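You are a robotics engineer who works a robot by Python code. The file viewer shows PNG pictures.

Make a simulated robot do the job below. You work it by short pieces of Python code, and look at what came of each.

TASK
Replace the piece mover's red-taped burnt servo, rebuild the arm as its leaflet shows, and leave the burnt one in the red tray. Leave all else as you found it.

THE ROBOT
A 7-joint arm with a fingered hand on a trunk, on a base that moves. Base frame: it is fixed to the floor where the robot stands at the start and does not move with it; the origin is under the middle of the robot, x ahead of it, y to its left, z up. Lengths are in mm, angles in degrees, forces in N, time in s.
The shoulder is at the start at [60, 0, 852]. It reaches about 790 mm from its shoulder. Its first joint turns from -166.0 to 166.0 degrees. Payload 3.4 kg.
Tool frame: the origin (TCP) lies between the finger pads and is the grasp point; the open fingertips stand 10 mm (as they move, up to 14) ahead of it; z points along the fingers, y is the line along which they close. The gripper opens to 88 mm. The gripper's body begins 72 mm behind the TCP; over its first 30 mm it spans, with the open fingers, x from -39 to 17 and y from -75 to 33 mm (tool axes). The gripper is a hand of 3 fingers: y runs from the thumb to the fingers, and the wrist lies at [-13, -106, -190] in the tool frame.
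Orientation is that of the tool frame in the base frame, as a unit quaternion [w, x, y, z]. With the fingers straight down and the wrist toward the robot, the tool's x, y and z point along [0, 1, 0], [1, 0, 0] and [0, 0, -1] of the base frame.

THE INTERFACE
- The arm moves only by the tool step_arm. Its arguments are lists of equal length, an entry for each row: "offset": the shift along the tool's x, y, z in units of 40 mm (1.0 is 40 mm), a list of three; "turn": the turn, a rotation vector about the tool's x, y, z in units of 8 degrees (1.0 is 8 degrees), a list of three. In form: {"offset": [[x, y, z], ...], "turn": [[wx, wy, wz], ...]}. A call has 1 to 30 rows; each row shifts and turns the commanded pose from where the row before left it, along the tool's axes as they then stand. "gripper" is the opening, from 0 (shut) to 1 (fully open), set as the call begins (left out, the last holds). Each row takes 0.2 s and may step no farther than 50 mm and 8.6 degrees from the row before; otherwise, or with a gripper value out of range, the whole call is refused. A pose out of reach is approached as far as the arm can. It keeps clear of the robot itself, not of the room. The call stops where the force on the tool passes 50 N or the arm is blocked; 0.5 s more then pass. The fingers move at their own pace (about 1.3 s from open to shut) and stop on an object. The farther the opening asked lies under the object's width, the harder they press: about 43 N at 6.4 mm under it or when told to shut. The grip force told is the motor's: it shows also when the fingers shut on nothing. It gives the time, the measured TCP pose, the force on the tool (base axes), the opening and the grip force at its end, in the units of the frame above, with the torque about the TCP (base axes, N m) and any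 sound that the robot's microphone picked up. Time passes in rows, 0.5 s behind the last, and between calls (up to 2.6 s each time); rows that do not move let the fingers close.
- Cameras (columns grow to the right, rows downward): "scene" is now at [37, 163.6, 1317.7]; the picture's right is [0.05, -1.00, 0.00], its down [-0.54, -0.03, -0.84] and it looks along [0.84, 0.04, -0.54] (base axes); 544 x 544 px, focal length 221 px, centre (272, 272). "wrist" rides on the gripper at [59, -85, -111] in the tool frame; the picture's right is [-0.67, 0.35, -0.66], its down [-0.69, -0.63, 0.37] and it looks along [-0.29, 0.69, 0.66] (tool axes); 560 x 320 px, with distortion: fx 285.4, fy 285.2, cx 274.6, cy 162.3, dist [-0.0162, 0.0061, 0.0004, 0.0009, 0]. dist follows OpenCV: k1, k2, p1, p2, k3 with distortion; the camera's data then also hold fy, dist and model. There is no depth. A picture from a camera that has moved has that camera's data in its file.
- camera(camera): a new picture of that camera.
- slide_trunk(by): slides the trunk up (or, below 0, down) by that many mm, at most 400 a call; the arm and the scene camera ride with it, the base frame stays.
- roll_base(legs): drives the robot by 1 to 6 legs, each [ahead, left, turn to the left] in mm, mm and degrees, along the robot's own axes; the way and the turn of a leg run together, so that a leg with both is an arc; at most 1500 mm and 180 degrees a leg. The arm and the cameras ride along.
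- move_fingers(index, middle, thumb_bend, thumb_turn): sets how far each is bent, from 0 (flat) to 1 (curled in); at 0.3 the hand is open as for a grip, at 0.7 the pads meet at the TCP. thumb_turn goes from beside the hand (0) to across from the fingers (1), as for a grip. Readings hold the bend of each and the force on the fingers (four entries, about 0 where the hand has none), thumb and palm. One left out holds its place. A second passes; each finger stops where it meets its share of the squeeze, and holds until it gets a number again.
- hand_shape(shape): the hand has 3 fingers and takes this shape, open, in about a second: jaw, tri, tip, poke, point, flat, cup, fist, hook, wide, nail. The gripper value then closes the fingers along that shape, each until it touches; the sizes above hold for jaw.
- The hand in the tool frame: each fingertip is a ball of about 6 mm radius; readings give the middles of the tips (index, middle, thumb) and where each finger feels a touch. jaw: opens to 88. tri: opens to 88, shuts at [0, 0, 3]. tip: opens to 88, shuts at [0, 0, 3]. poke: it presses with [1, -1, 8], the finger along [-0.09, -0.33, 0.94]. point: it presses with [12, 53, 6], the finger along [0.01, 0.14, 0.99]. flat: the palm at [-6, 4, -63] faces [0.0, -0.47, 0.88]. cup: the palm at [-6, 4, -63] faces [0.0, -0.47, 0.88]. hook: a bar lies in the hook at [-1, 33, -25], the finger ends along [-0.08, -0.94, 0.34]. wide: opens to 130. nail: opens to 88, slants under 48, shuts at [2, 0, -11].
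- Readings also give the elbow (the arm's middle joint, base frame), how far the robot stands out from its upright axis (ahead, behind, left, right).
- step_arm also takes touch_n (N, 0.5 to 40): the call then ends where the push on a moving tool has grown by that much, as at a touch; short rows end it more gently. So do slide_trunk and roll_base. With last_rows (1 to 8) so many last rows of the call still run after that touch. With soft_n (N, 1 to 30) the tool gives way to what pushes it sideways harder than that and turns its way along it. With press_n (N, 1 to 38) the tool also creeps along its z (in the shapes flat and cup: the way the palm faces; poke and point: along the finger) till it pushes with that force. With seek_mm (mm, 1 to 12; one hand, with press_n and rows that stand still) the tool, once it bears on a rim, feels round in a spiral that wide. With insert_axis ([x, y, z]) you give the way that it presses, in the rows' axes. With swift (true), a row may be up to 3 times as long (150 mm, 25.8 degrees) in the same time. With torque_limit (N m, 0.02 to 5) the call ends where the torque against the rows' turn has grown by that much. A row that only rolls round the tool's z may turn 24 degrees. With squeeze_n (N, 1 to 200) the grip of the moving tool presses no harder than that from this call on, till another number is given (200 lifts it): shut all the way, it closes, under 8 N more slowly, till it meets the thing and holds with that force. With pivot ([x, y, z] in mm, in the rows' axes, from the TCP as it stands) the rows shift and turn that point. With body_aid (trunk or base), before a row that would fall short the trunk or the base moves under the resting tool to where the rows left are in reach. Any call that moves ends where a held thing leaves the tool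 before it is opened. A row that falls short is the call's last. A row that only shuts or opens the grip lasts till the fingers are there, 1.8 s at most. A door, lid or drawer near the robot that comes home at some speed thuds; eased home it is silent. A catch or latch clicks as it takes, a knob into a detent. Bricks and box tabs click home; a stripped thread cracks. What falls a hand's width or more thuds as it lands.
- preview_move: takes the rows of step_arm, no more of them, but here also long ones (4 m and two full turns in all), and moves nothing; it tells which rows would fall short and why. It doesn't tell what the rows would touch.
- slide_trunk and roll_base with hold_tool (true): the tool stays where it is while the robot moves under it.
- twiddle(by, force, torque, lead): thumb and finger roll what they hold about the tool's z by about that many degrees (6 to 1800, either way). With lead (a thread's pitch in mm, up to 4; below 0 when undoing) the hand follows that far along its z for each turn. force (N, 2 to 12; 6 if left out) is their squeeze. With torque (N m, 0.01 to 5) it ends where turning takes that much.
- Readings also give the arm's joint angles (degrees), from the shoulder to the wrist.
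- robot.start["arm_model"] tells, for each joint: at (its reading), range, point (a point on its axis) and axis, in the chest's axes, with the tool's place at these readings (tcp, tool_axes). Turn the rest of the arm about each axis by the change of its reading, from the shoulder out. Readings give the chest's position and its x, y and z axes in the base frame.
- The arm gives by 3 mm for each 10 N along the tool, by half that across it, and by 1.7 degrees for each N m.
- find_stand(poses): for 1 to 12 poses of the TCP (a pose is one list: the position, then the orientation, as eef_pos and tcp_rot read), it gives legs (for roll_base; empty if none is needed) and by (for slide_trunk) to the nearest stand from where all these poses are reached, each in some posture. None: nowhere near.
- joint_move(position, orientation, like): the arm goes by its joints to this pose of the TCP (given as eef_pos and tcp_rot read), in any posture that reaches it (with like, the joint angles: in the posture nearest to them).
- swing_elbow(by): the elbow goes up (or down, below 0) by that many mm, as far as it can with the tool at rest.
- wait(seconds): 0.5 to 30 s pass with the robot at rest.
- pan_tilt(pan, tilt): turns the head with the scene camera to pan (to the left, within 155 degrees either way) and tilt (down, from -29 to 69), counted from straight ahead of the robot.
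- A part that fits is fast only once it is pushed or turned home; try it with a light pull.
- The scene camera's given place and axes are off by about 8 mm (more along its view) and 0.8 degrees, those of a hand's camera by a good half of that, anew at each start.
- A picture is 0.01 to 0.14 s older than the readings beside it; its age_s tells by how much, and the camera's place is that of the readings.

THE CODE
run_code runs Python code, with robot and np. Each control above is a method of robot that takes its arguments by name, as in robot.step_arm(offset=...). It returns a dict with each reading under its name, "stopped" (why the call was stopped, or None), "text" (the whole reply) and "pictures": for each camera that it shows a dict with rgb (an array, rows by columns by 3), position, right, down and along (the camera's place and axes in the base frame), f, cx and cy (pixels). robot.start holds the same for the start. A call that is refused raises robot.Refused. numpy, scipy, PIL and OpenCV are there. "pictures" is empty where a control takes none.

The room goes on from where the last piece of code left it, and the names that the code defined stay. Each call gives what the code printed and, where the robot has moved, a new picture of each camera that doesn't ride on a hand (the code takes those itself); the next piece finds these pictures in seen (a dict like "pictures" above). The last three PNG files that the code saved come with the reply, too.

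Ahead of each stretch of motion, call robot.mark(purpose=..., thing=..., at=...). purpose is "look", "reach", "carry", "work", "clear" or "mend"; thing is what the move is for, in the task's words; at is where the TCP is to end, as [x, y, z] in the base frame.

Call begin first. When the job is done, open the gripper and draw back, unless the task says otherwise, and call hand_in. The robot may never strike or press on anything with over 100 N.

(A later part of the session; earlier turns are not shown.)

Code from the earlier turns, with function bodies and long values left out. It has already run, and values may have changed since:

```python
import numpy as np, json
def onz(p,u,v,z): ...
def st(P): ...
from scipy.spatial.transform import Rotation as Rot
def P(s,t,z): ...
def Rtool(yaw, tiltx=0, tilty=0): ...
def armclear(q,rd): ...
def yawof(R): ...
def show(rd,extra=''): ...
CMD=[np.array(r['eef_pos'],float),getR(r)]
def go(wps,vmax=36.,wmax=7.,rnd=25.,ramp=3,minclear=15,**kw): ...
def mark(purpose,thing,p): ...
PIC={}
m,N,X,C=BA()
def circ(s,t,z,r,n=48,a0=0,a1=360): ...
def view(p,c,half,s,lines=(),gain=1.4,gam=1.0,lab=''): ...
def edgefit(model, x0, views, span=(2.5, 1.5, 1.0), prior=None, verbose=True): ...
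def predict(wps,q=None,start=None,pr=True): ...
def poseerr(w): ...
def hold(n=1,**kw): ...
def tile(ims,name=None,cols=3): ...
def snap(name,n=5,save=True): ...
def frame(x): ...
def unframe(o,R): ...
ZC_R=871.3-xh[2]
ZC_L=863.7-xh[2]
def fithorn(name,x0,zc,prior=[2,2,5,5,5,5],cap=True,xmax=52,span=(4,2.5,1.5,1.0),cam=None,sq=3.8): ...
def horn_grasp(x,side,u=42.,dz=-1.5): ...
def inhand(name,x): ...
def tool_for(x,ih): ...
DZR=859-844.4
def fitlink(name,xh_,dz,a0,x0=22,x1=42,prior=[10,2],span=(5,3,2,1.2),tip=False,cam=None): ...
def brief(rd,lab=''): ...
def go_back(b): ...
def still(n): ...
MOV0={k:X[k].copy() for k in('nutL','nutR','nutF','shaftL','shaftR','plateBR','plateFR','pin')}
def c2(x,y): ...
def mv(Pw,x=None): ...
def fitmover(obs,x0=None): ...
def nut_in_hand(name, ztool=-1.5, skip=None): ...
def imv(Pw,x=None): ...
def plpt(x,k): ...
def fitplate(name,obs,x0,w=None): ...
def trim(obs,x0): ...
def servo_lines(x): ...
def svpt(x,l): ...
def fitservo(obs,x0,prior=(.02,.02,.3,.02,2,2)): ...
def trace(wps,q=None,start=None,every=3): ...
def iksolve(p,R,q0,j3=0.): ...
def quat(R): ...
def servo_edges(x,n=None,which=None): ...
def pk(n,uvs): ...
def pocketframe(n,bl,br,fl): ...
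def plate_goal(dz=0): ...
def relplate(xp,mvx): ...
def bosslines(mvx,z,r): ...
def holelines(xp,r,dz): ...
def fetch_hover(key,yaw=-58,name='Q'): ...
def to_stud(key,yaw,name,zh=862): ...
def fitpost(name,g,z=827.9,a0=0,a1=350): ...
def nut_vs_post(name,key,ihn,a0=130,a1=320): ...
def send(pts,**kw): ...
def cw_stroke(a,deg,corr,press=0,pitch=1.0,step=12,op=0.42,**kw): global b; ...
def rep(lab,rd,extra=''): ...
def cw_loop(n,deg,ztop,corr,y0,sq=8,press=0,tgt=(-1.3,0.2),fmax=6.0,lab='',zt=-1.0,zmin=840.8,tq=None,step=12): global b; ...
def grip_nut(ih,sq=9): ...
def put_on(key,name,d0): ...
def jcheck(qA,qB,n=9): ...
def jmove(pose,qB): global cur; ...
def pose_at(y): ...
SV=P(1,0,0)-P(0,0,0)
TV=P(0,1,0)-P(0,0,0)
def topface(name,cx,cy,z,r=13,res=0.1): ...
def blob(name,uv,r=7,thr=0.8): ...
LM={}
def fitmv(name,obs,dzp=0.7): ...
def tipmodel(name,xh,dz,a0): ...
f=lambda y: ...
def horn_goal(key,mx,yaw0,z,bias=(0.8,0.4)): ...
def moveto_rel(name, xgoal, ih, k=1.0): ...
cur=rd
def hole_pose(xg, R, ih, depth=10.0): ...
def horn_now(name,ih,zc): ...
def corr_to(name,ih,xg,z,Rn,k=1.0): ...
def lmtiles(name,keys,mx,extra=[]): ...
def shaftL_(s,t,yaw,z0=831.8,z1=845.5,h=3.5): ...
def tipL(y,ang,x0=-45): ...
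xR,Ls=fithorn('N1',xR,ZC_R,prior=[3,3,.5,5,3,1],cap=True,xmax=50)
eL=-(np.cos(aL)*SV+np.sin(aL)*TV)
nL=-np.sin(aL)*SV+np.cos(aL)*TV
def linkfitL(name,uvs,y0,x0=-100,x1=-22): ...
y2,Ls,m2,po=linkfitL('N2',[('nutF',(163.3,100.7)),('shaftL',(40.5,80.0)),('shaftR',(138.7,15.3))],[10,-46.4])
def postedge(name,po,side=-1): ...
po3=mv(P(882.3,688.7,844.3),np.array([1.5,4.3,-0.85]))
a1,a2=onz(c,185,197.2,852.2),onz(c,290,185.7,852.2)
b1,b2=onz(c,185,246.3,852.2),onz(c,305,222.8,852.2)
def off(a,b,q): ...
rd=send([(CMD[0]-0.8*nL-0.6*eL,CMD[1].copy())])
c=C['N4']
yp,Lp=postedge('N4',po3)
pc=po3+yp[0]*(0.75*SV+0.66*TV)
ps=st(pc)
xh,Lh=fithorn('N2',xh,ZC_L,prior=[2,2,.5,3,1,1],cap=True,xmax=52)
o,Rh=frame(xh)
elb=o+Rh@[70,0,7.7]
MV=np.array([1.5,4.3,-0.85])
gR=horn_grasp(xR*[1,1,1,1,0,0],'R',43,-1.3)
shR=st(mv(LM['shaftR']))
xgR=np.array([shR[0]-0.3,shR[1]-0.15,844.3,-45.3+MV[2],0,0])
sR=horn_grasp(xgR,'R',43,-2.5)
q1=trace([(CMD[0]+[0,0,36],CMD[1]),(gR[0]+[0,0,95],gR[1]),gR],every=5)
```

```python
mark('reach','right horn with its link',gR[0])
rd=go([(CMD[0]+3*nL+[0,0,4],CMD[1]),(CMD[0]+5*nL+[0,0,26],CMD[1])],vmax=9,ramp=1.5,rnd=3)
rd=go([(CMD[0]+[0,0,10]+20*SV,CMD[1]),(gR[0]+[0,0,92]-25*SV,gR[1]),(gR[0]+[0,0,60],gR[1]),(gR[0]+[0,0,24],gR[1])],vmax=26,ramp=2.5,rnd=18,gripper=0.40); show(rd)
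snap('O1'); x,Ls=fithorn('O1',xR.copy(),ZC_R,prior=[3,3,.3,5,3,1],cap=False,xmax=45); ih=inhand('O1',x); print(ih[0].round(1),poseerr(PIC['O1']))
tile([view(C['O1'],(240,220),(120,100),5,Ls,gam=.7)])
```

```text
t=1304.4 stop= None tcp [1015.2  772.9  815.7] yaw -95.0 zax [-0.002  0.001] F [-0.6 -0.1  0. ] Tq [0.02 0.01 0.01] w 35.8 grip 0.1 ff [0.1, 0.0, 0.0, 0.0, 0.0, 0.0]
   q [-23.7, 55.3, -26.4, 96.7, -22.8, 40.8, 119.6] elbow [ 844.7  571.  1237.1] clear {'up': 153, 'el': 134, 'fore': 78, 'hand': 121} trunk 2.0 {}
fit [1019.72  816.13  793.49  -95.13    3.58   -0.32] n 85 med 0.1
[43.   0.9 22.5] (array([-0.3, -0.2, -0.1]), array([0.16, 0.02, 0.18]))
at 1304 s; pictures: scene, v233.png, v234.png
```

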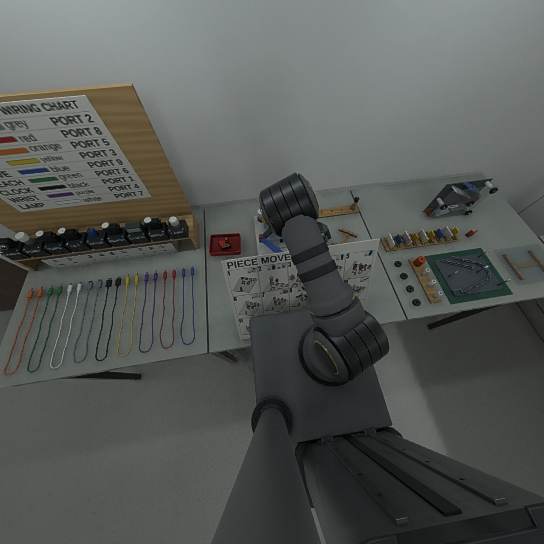

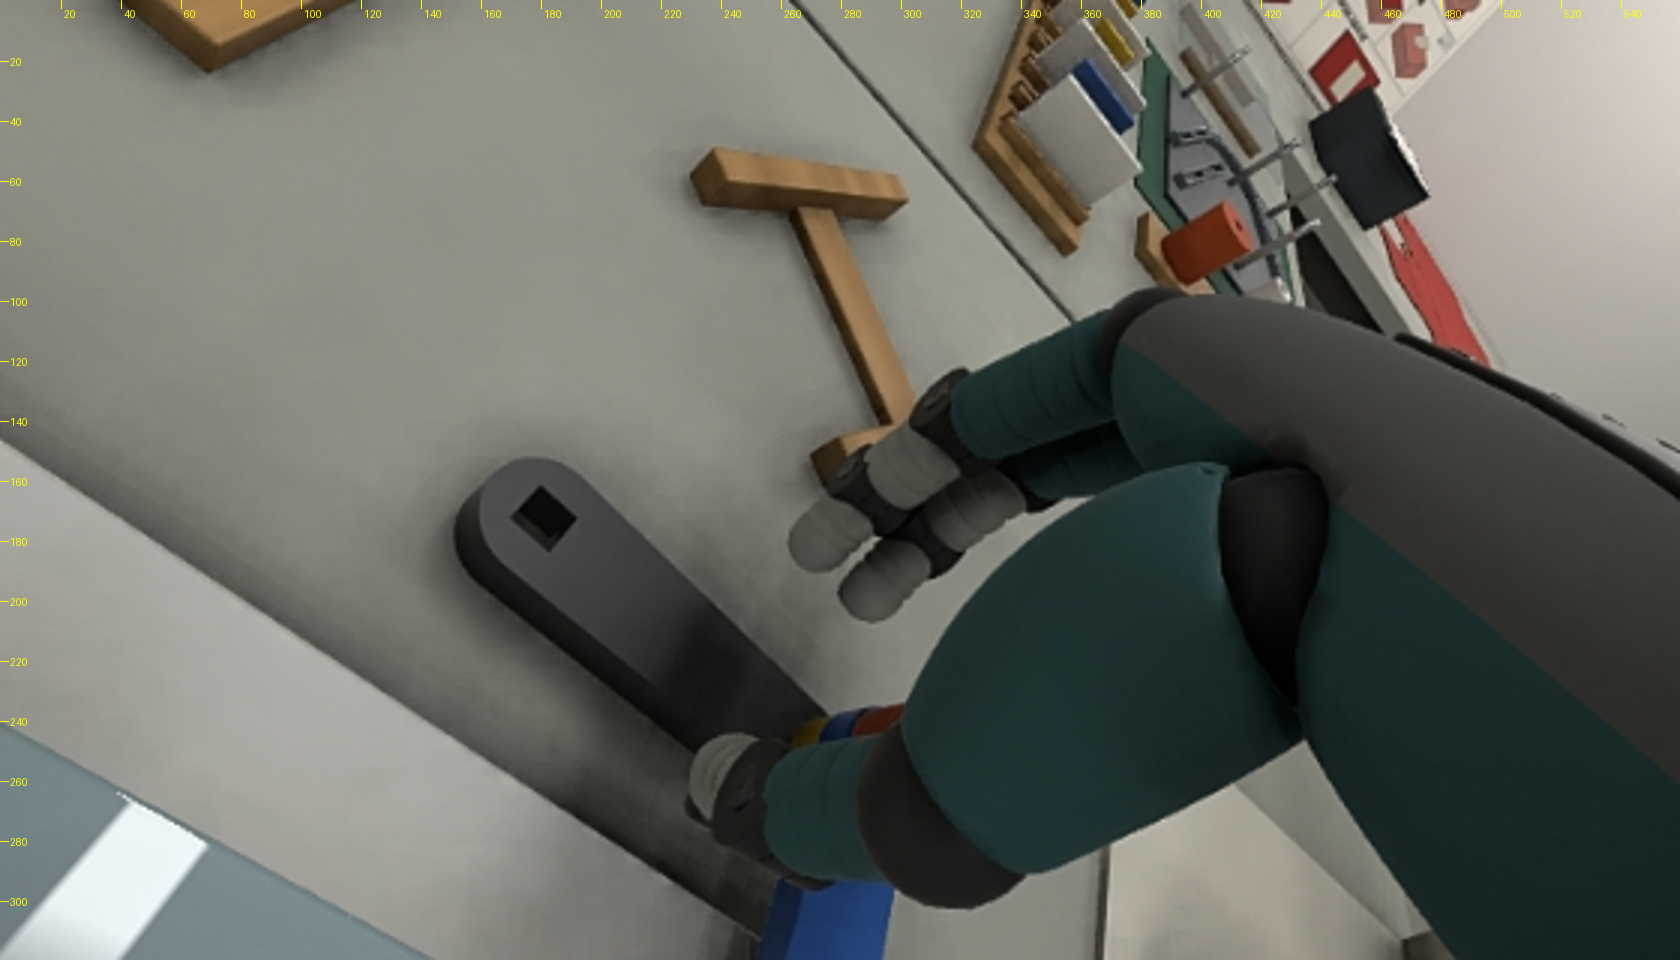

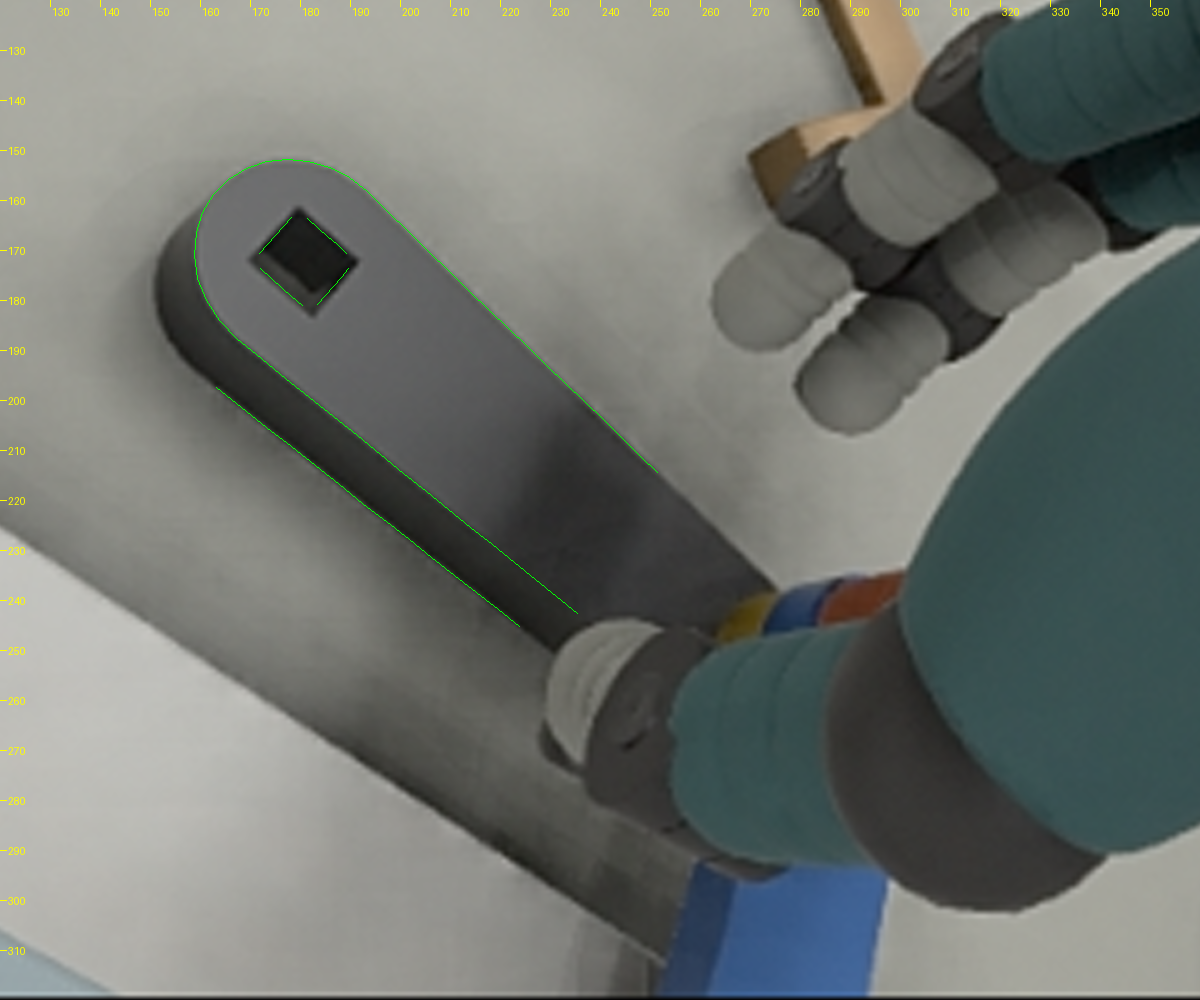

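```python
p=CMD[0]+CMD[1]@np.array([ih[0][0]-43,0.7,0])
rd=go([(p+[0,0,-8],CMD[1]),(p+[0,0,-25.0],CMD[1])],vmax=5,ramp=1.5,rnd=2,touch_n=3,gripper=0.29); show(rd)
rd=hold(4,gripper=0.0,squeeze_n=18); show(rd); print(rd['fingertips'])
snap('O2',save=False); x,Ls=fithorn('O2',x,ZC_R,prior=[3,3,.5,5,3,2],cap=False,xmax=28); ih=inhand('O2',x); print(ih[0].round(1),poseerr(PIC['O2']))
lk,Ll=fitlink('O2',x,DZR,[-77.7,1.9],x0=27,x1=36,prior=[10,.3])
tile([view(C['O2'],(260,220),(120,100),5,Ls+Ll,gam=.7)])
```

```text
t=1306.2 stop= None tcp [1016.4  773.4  793.5] yaw -95.0 zax [-0.002  0.001] F [ 1.6 -1.1 -0.5] Tq [-0.04  0.02 -0.01] w 24.1 grip 0.1 ff [0.0, 0.1, 0.1, 0.1, 0.0, 0.1]
   q [-23.1, 59.6, -26.0, 94.7, -22.2, 38.9, 120.7] elbow [ 844.3  579.7 1221.2] clear {'up': 141, 'el': 115, 'fore': 70, 'hand': 127} trunk 2.0 {}
 t=1307.7 stop= None tcp [1016.1  773.4  793.5] yaw -95.0 zax [-0.002  0.001] F [-0.4 -0.6 -0.2] Tq [ 0.01 -0.04 -0.04] w 10.9 grip 18.2 ff [12.2, 5.3, 0.0, 0.0, 17.7, 0.0]
   q [-23.2, 59.6, -26.0, 94.7, -22.2, 39.0, 120.8] elbow [ 844.3  579.7 1221.2] clear {'up': 141, 'el': 115, 'fore': 70, 'hand': 127} trunk 2.0 {'mean force': [0.02, -0.03, 0.04], 'touch': [[6.8, 7.9, 3.8], [-9.2, 9.3, 2.8], [0.1, -9.6, 1.8]]}
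[[6.0, 11.6, 4.5], [-9.0, 12.0, 3.4], [0.4, -12.8, 2.7]]
fit [1018.51  817.22  793.9   -94.14    2.5     0.06] n 87 med 0.1
[43.3 -1.9 -1.3] (array([0.4, 0.4, 1.5]), array([ 0.15, -0.04,  0.11]))
fit [-75.67   1.69] n 30 med 0.12
link tip [890.6 725.4 799.5]
at 1308 s; pictures: scene, v235.png
```

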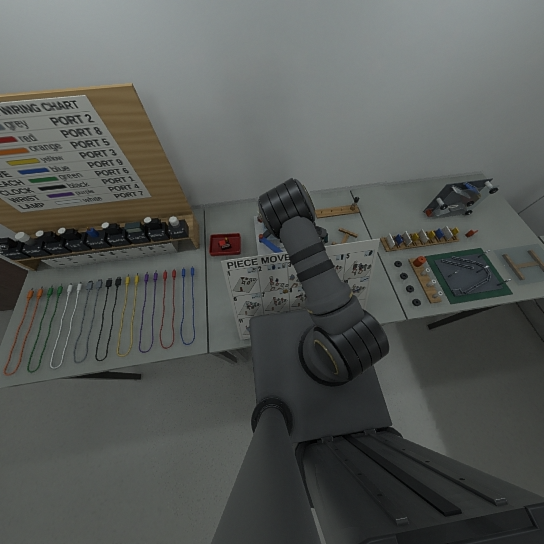

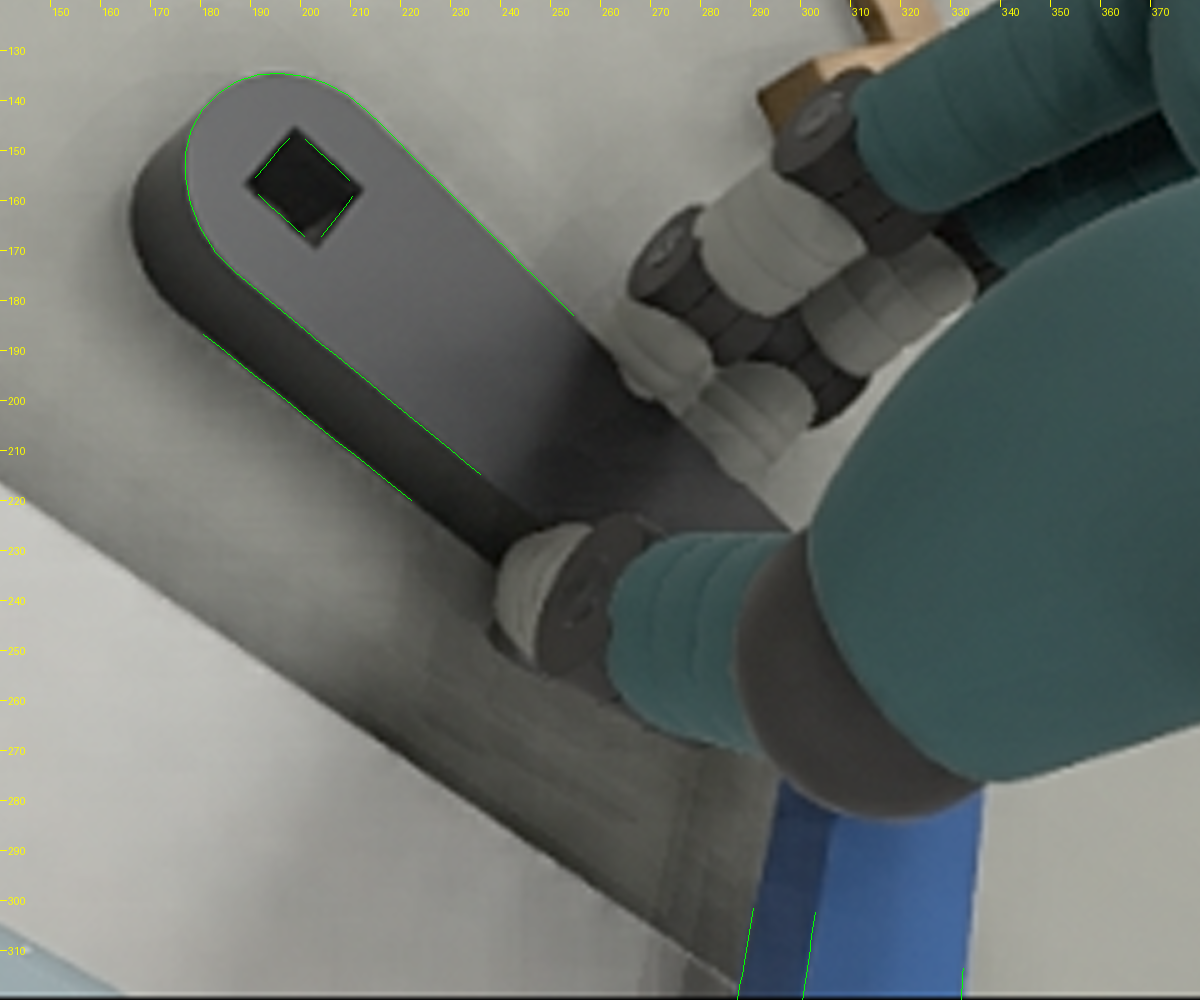

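```python
mark('carry','right horn with its link',sR[0])
ihR=ih; p0,R0=CMD[0].copy(),CMD[1].copy(); elb=p0+R0@(ih[0]+ih[1]@np.array([70,0,0.]))
pts=[]
for u in(0.12,0.35,0.6,0.83,1.0):
    Rz=Rot.from_euler('z',7.0*u,degrees=True).as_matrix(); pts.append((elb+Rz@(p0-elb)+[0,0,0.8*min(1,u*3)],Rz@R0@Rot.from_euler('x',-1.5*min(1,u*3),degrees=True).as_matrix()))
rd=send(pts); brief(rd)
snap('O3',save=False); x,ih,Ls=horn_now('O3',ih,ZC_R)
lk3,Ll=fitlink('O3',x,DZR,[-82,1.9],x0=22,x1=34,prior=[10,.3]); lk2,_=fitlink('O2',unframe(C['O2']['tp']+C['O2']['tR']@ihR[0],C['O2']['tR']@ihR[1]),DZR,[-76,1.9],x0=22,x1=34,prior=[10,.3])
tile([view(C['O3'],(260,220),(120,100),5,Ls+Ll,gam=.7)])
```

```text
t=1309.3 None [1014.7  773.8  791.1] yaw -88 F [-0.1 -0.2  0.2] Tz 0.01 w 10.7 tips [[6.0, 13.0, 3.0], [-8.0, 14.0, 3.0], [0.0, -13.0, 3.0]] q [-26.0, 59.0, -28.0, 98.0, -26.0, 35.0, 120.0]
fit [1011.48  816.99  793.49  -86.59    3.43    0.45] n 88 med 0.1
in hand [43.3 -2.1 -1.5] [-1.8  0.6 -1.6]
fit [-83.92  -2.54] n 53 med 0.3
link tip [892.  726.4 805.5]
fit [-76.9    0.16] n 48 med 0.2
link tip [890.  728.  802.8]
at 1309 s; pictures: scene, v236.png
```

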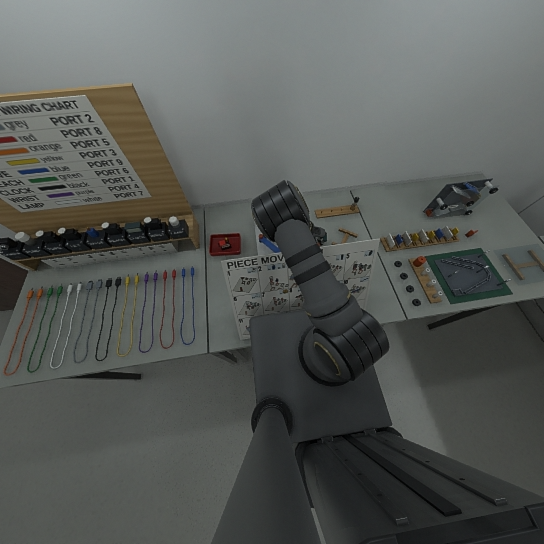

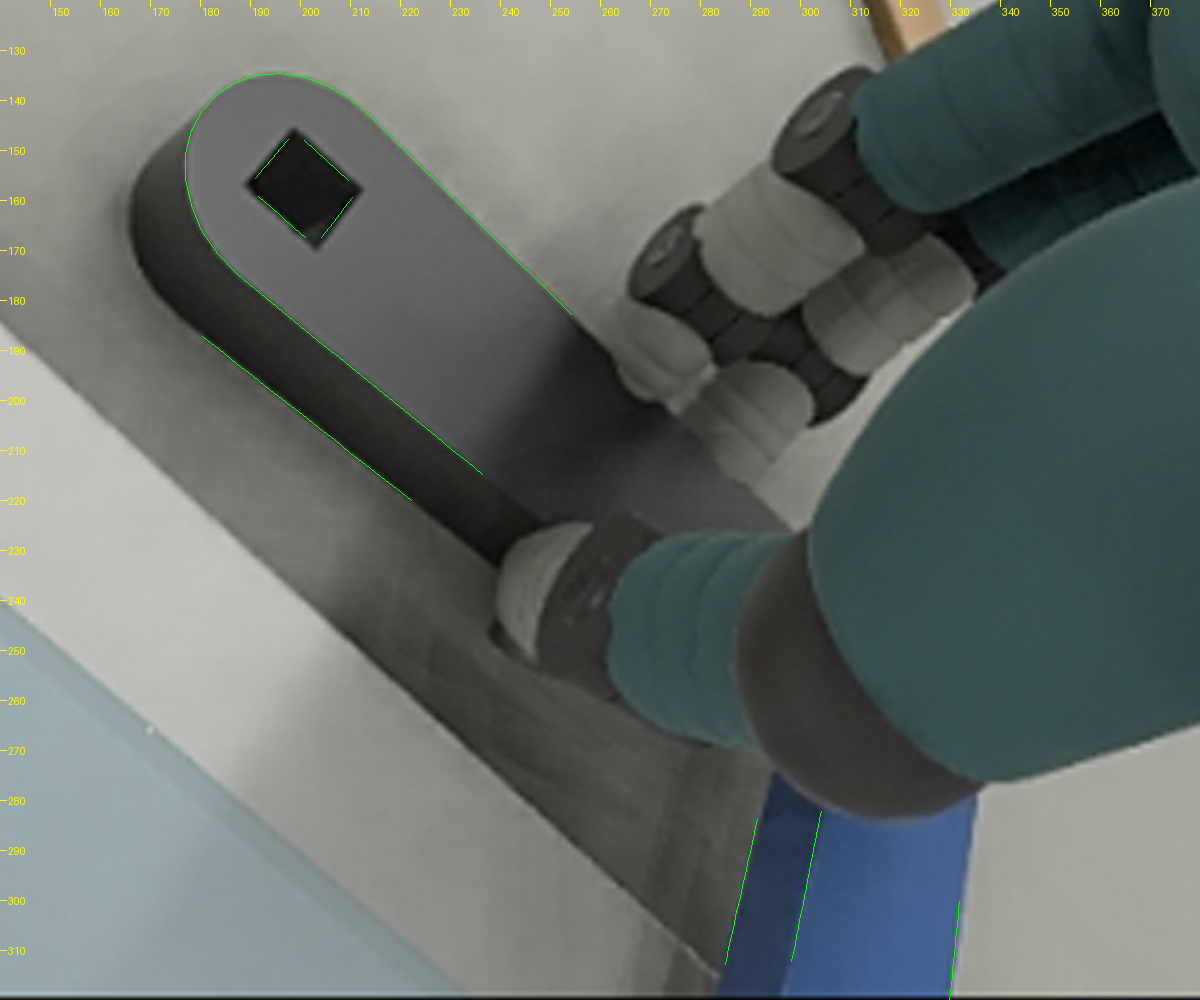

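```python
ihR=ih
hv=tool_for(xgR+[0,0,33,0,2.0,0.5],ih); print(st(hv[0]),yawof(hv[1]),st(hv[1][:,2]*100))
p0=CMD[0].copy(); R0=Rtool(yawof(CMD[1]))
wps=[(p0+[0,0,40]+3*SV+3*TV,R0),(p0+[0,0,96]+3*SV+3*TV,R0),(hv[0]+[0,0,12],hv[1]),hv]
predict(wps)
rd=go(wps,vmax=13,wmax=3.5,rnd=12); show(rd); print(rd['fingertips'])
snap('O4'); x4,ih4,Ls=horn_now('O4',ih,ZC_R)
lk,Ll=fitlink('O4',x4,DZR,[-84,1.9],x0=22,x1=34,prior=[10,.3])
tile(lmtiles('O4',('nutF','shaftL','shaftR'),MV)+[view(C['O4'],(260,220),(120,100),3,Ls+Ll,gam=.7)],cols=2)
```

```text
[944.7 807.5 875.8] -47.75843107594088 [   0.3    0.2 -100. ]
pred q [-34.  40. -30. 111. -45.  18. 102.] elbow [ 830.   519.4 1295.1] end {'up': 190, 'el': 200, 'fore': 75, 'hand': 76} worst {'up': 145, 'el': 120, 'fore': 63, 'hand': 76} err 0.0
 t=1314.4 stop= None tcp [945.5 806.3 876.8] yaw -47.9 zax [-0.002  0.008] F [-0.6  0.2  0. ] Tq [ 0.04 -0.03  0.02] w 10.2 grip 18.0 ff [12.3, 5.2, 0.0, 0.0, 17.5, 0.1]
   q [-34.3, 39.9, -30.5, 111.8, -46.0, 17.7, 103.1] elbow [ 829.8  520.3 1298.4] clear {'up': 190, 'el': 201, 'fore': 74, 'hand': 74} trunk 2.0 {'touch': [[5.6, 8.0, 3.8], [-8.5, 8.2, 3.4], [0.7, -9.4, 2.5]]}
[[6.1, 11.1, 4.2], [-8.5, 12.0, 3.2], [1.1, -13.3, 3.3]]
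fit [916.1  837.44 879.05 -47.76   4.16   2.58] n 81 med 0.08
in hand [43.4 -1.5 -2.3] [-3.9  2.1 -0.2]
fit [-83.52  -1.71] n 51 med 0.31
link tip [881.  691.1 884.6]
at 1314 s; pictures: scene, v237.png, v238.png
```

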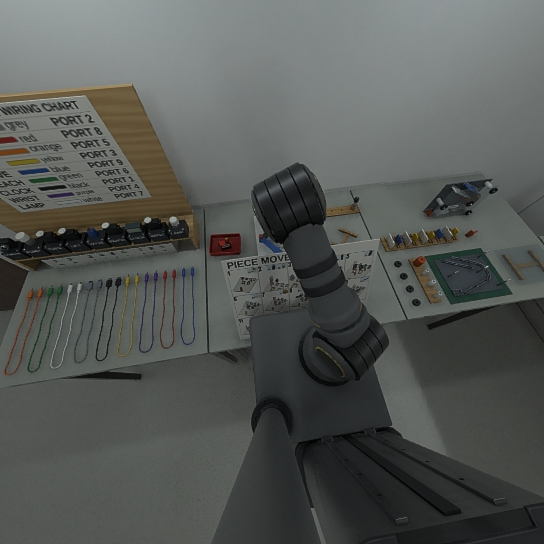

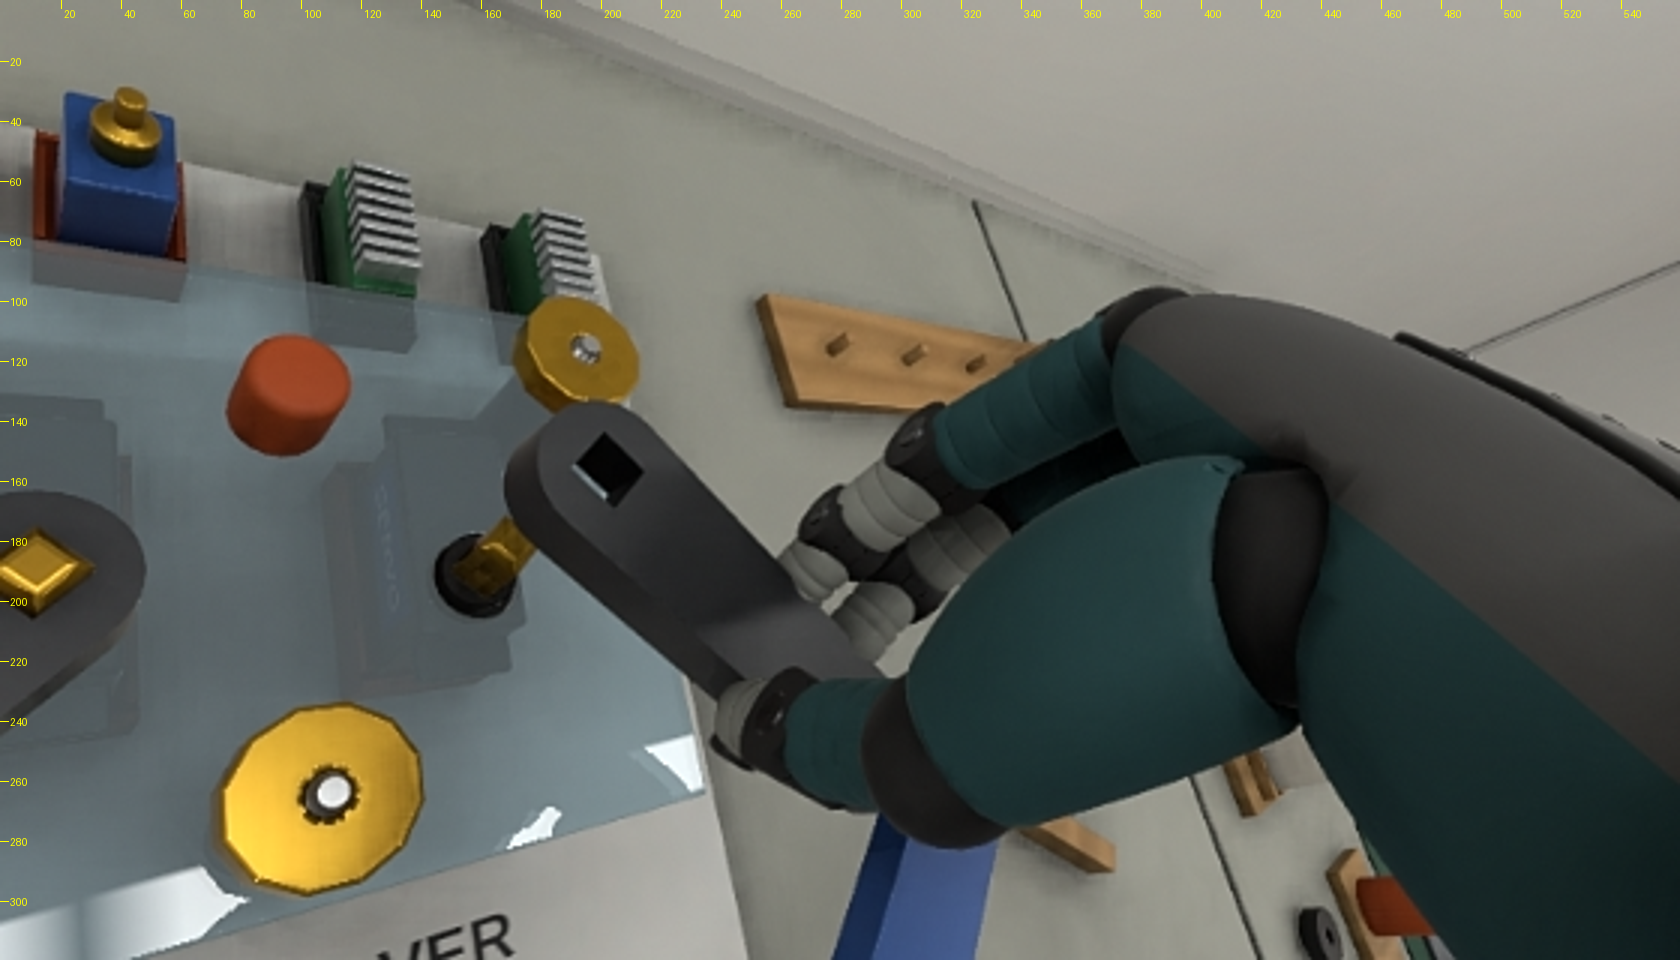

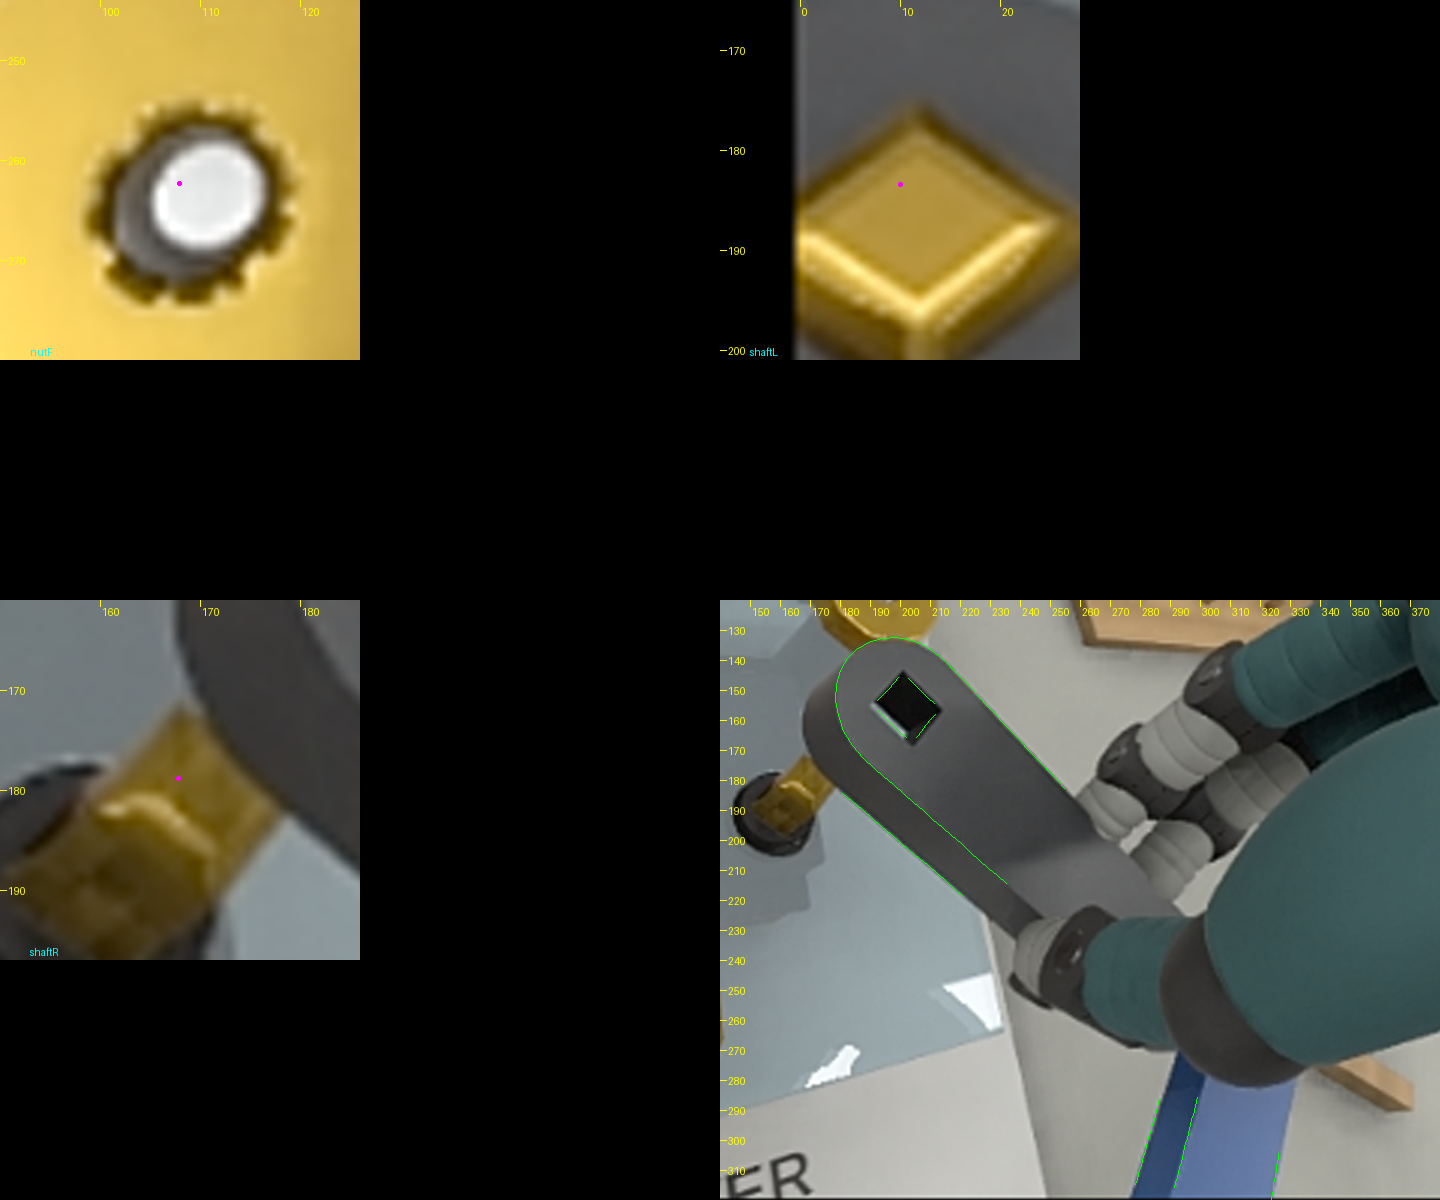

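```python
mx=fitmv('O4',[('nutF',(110.9,263.4)),('shaftL',(11.6,187.2)),('shaftR',(169.0,179.0))],dzp=0.5)
g=onz(C['O4'],195.8,114.7,843+mx[3]); MVs=MV.copy(); MV=mx[:3].copy(); LM['nutR']=imv(g)-[0,0,mx[3]]; print(st(LM['nutR']),st(MOV0['nutR']))
xg=horn_goal('shaftR',mx,-45.3,863,bias=(1.5,0.3)); print(xg.round(1))
T1=moveto_rel('O4',xg,ih4); print(st(T1[0]-CMD[0]),yawof(T1[1]),st(T1[1][:,2]*100)); predict([T1,(T1[0]+[0,0,-19],T1[1])])
rd=go([(T1[0]+[0,0,6],T1[1]),T1],vmax=3.5,wmax=1,ramp=1.5,rnd=1,touch_n=2); show(rd)
snap('O5',save=False); x5,ih5,Ls=horn_now('O5',ih4,ZC_R)
tile(lmtiles('O5',('nutF','shaftL','nutR'),mx,[view(C['O5'],(190,170),36,5,Ls,gam=.6)]),cols=4)
```

```text
mv [1.9  3.55 0.35 0.01] [ 0.2  0.2 -0.  -0.2 -0.3  0.1  0. ]
[939.6 876.6 843. ] [937.8 877.6 843.3]
[914.4 838.  863.  -45.    1.5   0.3]
[ -0.3   2.  -14.4] -45.10503508691452 [ -0.2  -5.9 -99.8]
pred q [-29.  45. -25. 107. -45.  17.  99.] elbow [ 834.8  540.7 1276.2] end {'up': 179, 'el': 176, 'fore': 71, 'hand': 85} worst {'up': 179, 'el': 176, 'fore': 71, 'hand': 78} err 0.0
 t=1316.3 stop= None tcp [944.5 809.3 861. ] yaw -45.1 zax [-0.    -0.058] F [ 0.1  0.1 -1.8] Tq [0.02 0.05 0.05] w 10.2 grip 17.5 ff [11.9, 5.8, 0.0, 0.0, 17.8, 0.0]
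   q [-28.2, 41.5, -24.7, 108.4, -44.0, 19.5, 95.7] elbow [ 843.   529.5 1289.1] clear {'up': 185, 'el': 192, 'fore': 79, 'hand': 85} trunk 2.0 {'touch': [[5.9, 8.6, 3.4], [-9.9, 8.5, 3.2], [-0.4, -9.7, 1.0]]}
fit [912.67 836.73 862.66 -42.57   1.34   0.16] n 83 med 0.09
in hand [42.7 -3.3 -2.7] [-3.8  2.5 -2.5]
at 1316 s; pictures: scene, v239.png
```

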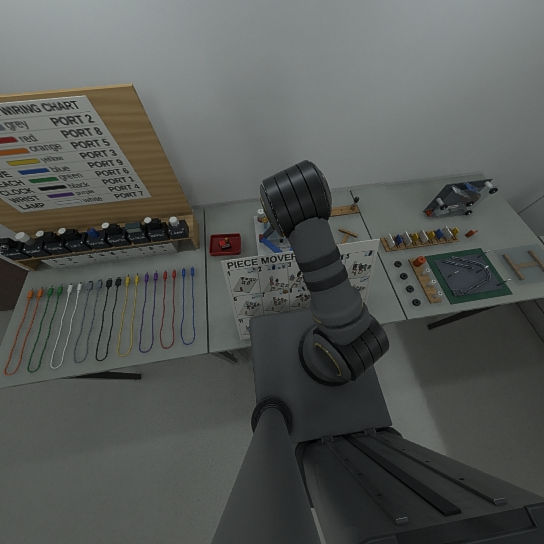

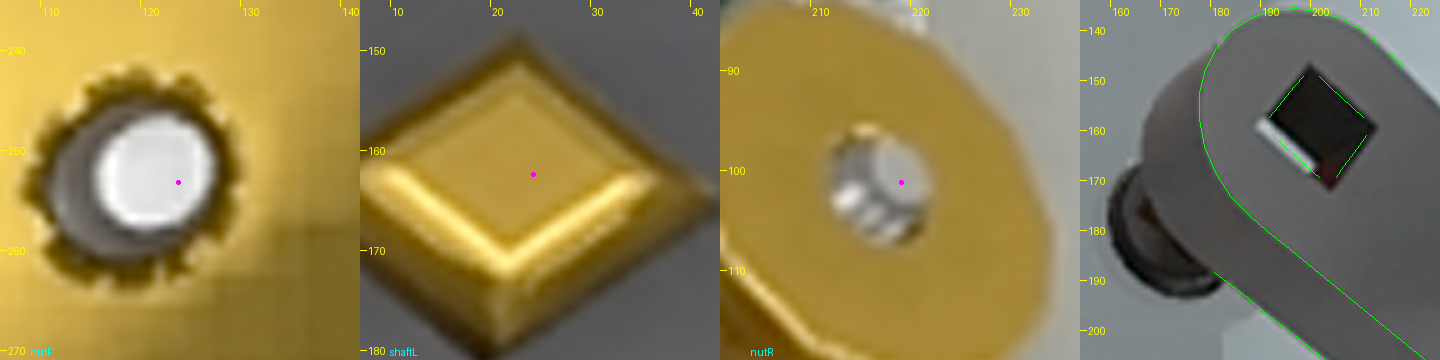

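```python
mx=fitmv('O5',[('nutF',(121.5,252.0)),('shaftL',(22.4,161.9)),('nutR',(218.8,99.8))],dzp=0.5)
xg=horn_goal('shaftR',mx,-45.3,860.3,bias=(1.4,0.2)); xg[3]+=0.2; print(xg.round(1))
T1=moveto_rel('O5',xg,ih5); print(st(T1[0]-CMD[0]))
rd=go([(T1[0]+[0,0,0.8],T1[1]),T1],vmax=1.5,wmax=1,ramp=1,rnd=0.5,touch_n=2); brief(rd)
snap('O6',save=False); x6,ih6,Ls=horn_now('O6',ih5,ZC_R)
tile(lmtiles('O6',('nutF','shaftL','nutR'),mx,[view(C['O6'],(190,170),36,5,Ls,gam=.6)]),cols=4)
```

```text
mv [ 1.31  4.01  0.4  -0.03] [ 0.7  0.4 -0.3 -0.6 -0.6  0.6 -0. ]
[913.8 838.6 860.3 -44.7   1.4   0.2]
[ 0.1  0.6 -2.4]
 t=1317.2 None [945.1 809.5 858.8] yaw -47 F [-0.7 -0.3 -1.9] Tz 0.02 w 10.3 tips [[6.0, 11.0, 4.0], [-8.0, 12.0, 3.0], [0.0, -12.0, 3.0]] q [-28.0, 42.0, -25.0, 108.0, -43.0, 20.0, 97.0]
fit [913.99 839.51 860.55 -45.49   1.54   0.19] n 82 med 0.1
in hand [43.1 -2.4 -2.7] [-3.8  2.6 -1.3]
at 1317 s; pictures: scene, v240.png
```

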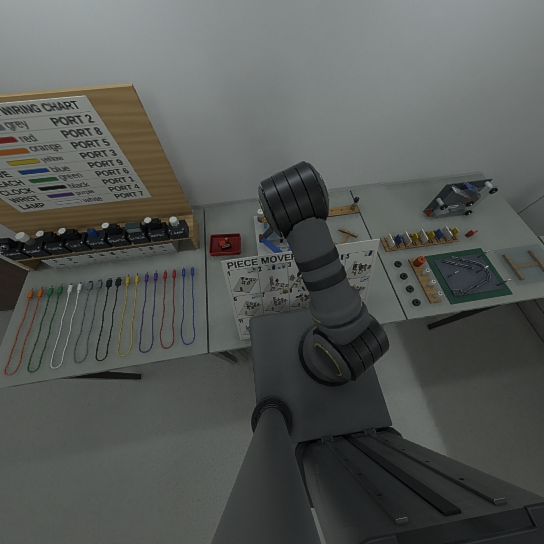

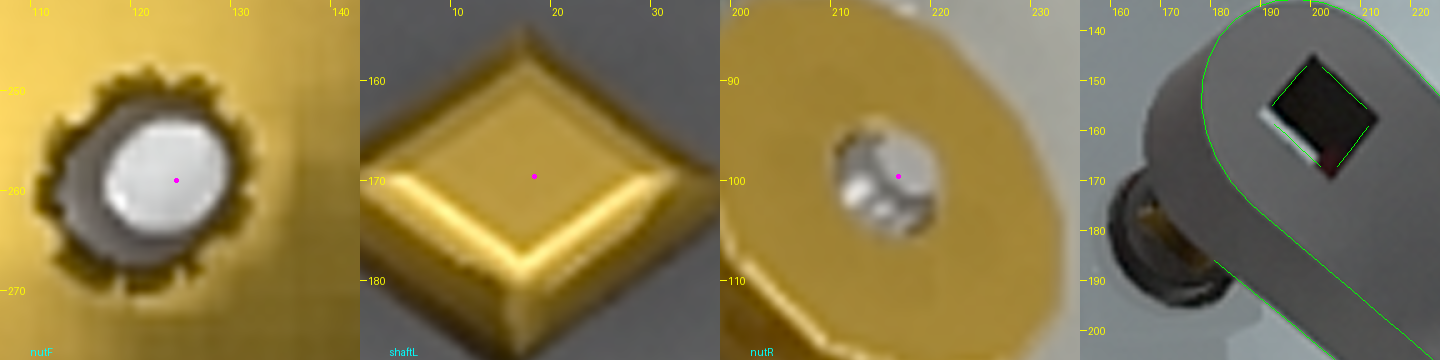

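```python
mx6=fitmv('O6',[('nutF',(123.6,258.6)),('shaftL',(17.6,168.9)),('nutR',(217.6,98.0))],dzp=0.5)
xg=horn_goal('shaftR',mx6,-45.3,844.3); o,R=frame(x6); print('goal',xg.round(1),'mouth',st(o+R@[0,0,-11.]))
def collar(name,m_,key='shaftR',a=(-60,60)):
    c=C[name]; g=st(mv(LM[key],m_[:3])); az=np.degrees(np.arctan2(*(st(c['position'])[:2]-g[:2])[::-1]))
    y=edgefit(lambda y,n:[circ(y[0],y[1],829.5+m_[3],7.0,20,az-80,az+80)],g[:2],{name:c},prior=[2,2],span=(3,2,1.2)); print(name,'collar-shaft',(y-g[:2]).round(2)); return [circ(y[0],y[1],829.5+m_[3],7.0)]+shaftL_(g[0],g[1],-45)
m4=fitmv('O4',[('nutF',(110.9,263.4)),('shaftL',(11.6,187.2)),('shaftR',(169.0,179.0))],dzp=0.5)
tile([view(C['O4'],(165,185),30,11,collar('O4',m4),gam=.55),view(C['O6'],(180,175),30,11,collar('O6',mx6),gam=.55)],cols=2)
```

```text
mv [1.   4.23 0.39 0.58] [ 0.7 -0.  -0.3 -0.4 -0.7  0.8  0.5]
goal [913.5 838.8 844.9 -44.9   0.8   0.4] mouth [914.2 839.7 849.6]
mv [1.9  3.55 0.35 0.01] [ 0.2  0.2 -0.  -0.2 -0.3  0.1  0. ]
fit [915.35 836.48] n 20 med 0.2
O4 collar-shaft [ 0.65 -1.72]
fit [914.42 837.04] n 22 med 0.33
O6 collar-shaft [ 0.62 -1.86]
at 1317 s; pictures: v241.png
```

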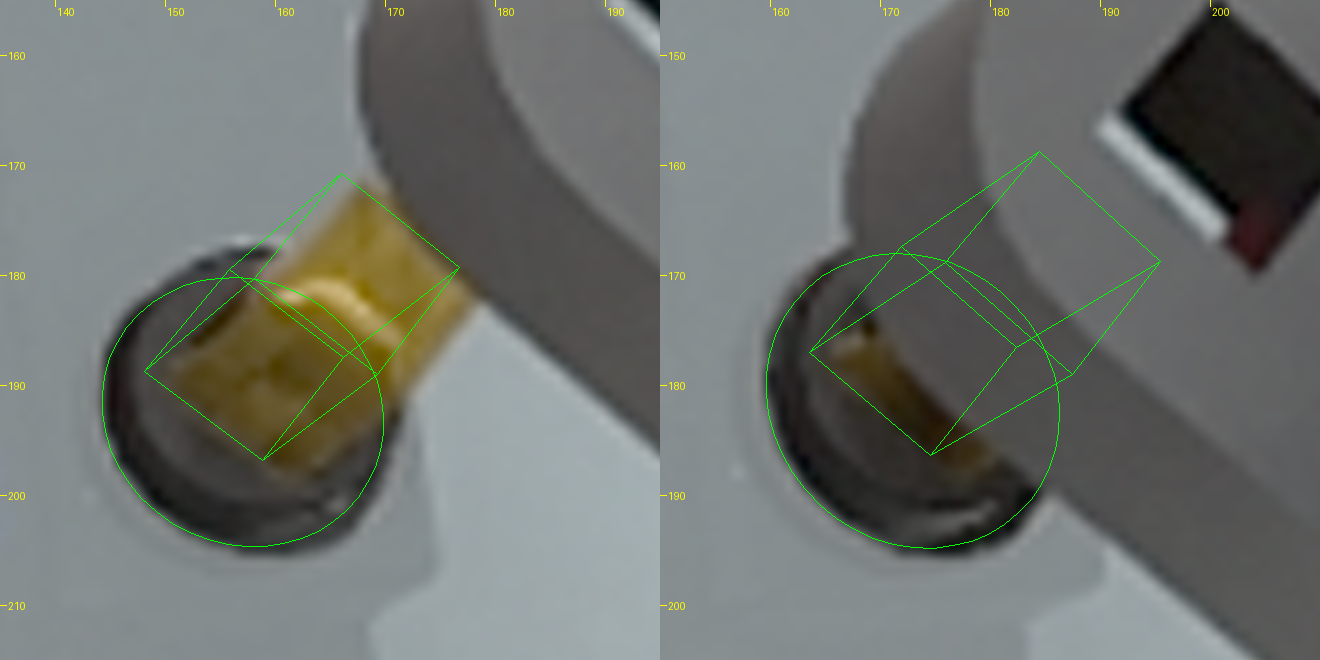

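```python
p=CMD[0]+0.75*SV-1.65*TV; R=CMD[1].copy()
rd=send([(p+[0,0,-z],R) for z in(0.1,0.6,1.6,2.8,4.0,5.4,6.8,8.2)],touch_n=2.5); show(rd)
snap('O7',save=False); x7,ih7,Ls=horn_now('O7',ih6,ZC_R)
tile([view(C['O7'],(195,170),45,9,Ls,gam=.6)],cols=2)
```

```text
t=1319.1 stop= None tcp [945.5 808.9 852.1] yaw -47.0 zax [ 0.001 -0.056] F [ 0.2 -0.1 -1.1] Tq [ 0.05 -0.04  0.04] w 10.3 grip 17.8 ff [12.8, 5.0, 0.1, 0.0, 17.7, 0.0]
   q [-29.2, 43.8, -25.5, 107.7, -43.3, 19.3, 98.0] elbow [ 837.3  534.4 1284.2] clear {'up': 182, 'el': 183, 'fore': 75, 'hand': 85} trunk 2.0 {'touch': [[5.2, 7.6, 5.0], [-9.4, 7.8, 3.3], [0.1, -10.4, 1.8]]}
fit [914.1  838.4  853.29 -45.65   1.58   0.12] n 86 med 0.09
in hand [43.1 -2.4 -2.8] [-3.8  2.5 -1.2]
at 1319 s; pictures: scene, v242.png
```

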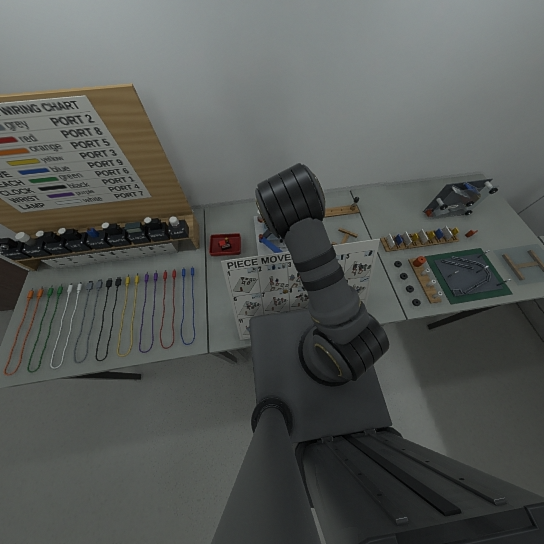

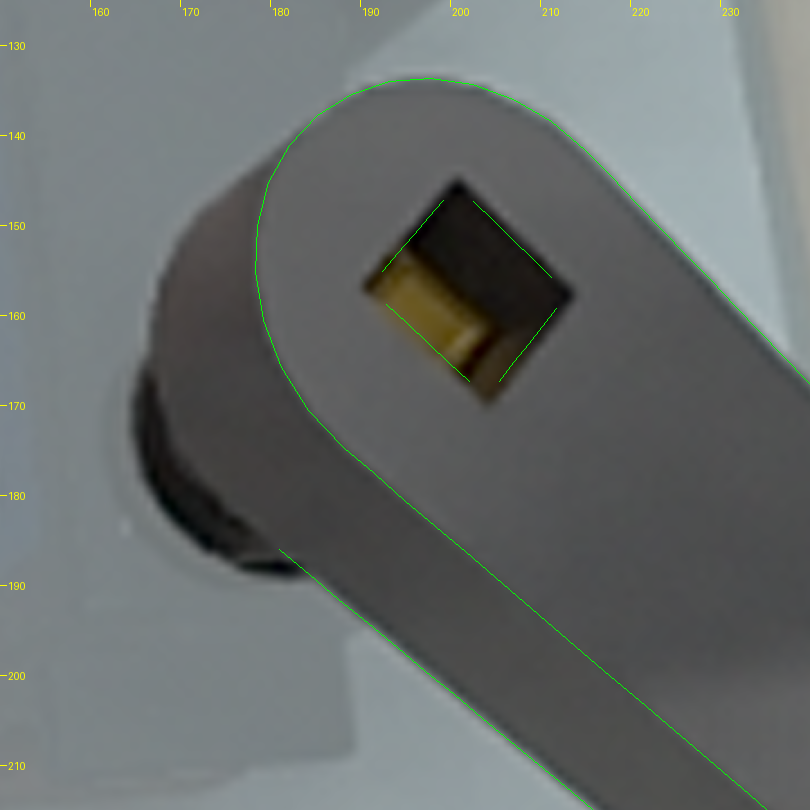

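```python
p=CMD[0].copy()
rd=send([(p+[0,0,-z],R) for z in(1.2,2.7,4.2,5.7,7.0,8.2,9.2,10.0)],touch_n=3); show(rd)
snap('O8',save=False); x8,ih8,Ls=horn_now('O8',ih7,ZC_R)
tile([view(C['O8'],(195,170),45,9,[],gam=.6)],cols=2)
```

```text
t=1321.2 stop= None tcp [947.  808.7 842.7] yaw -47.0 zax [ 0.001 -0.056] F [-0.7  0.3  2.1] Tq [0.   0.   0.01] w 10.6 grip 18.0 ff [12.4, 5.2, 0.0, 0.1, 18.1, 0.0]
   q [-29.5, 45.8, -26.0, 107.1, -43.3, 18.1, 99.1] elbow [ 834.   545.3 1276.2] clear {'up': 178, 'el': 175, 'fore': 71, 'hand': 85} trunk 2.0 {'touch': [[5.6, 8.0, 4.1], [-8.8, 7.9, 2.7], [0.4, -10.1, 1.7]]}
fit [916.34 838.62 843.46 -45.61   0.02   0.76] n 82 med 0.07
in hand [43.1 -2.1 -3.1] [-2.3  3.1 -1.3]
at 1321 s; pictures: scene, v243.png
```

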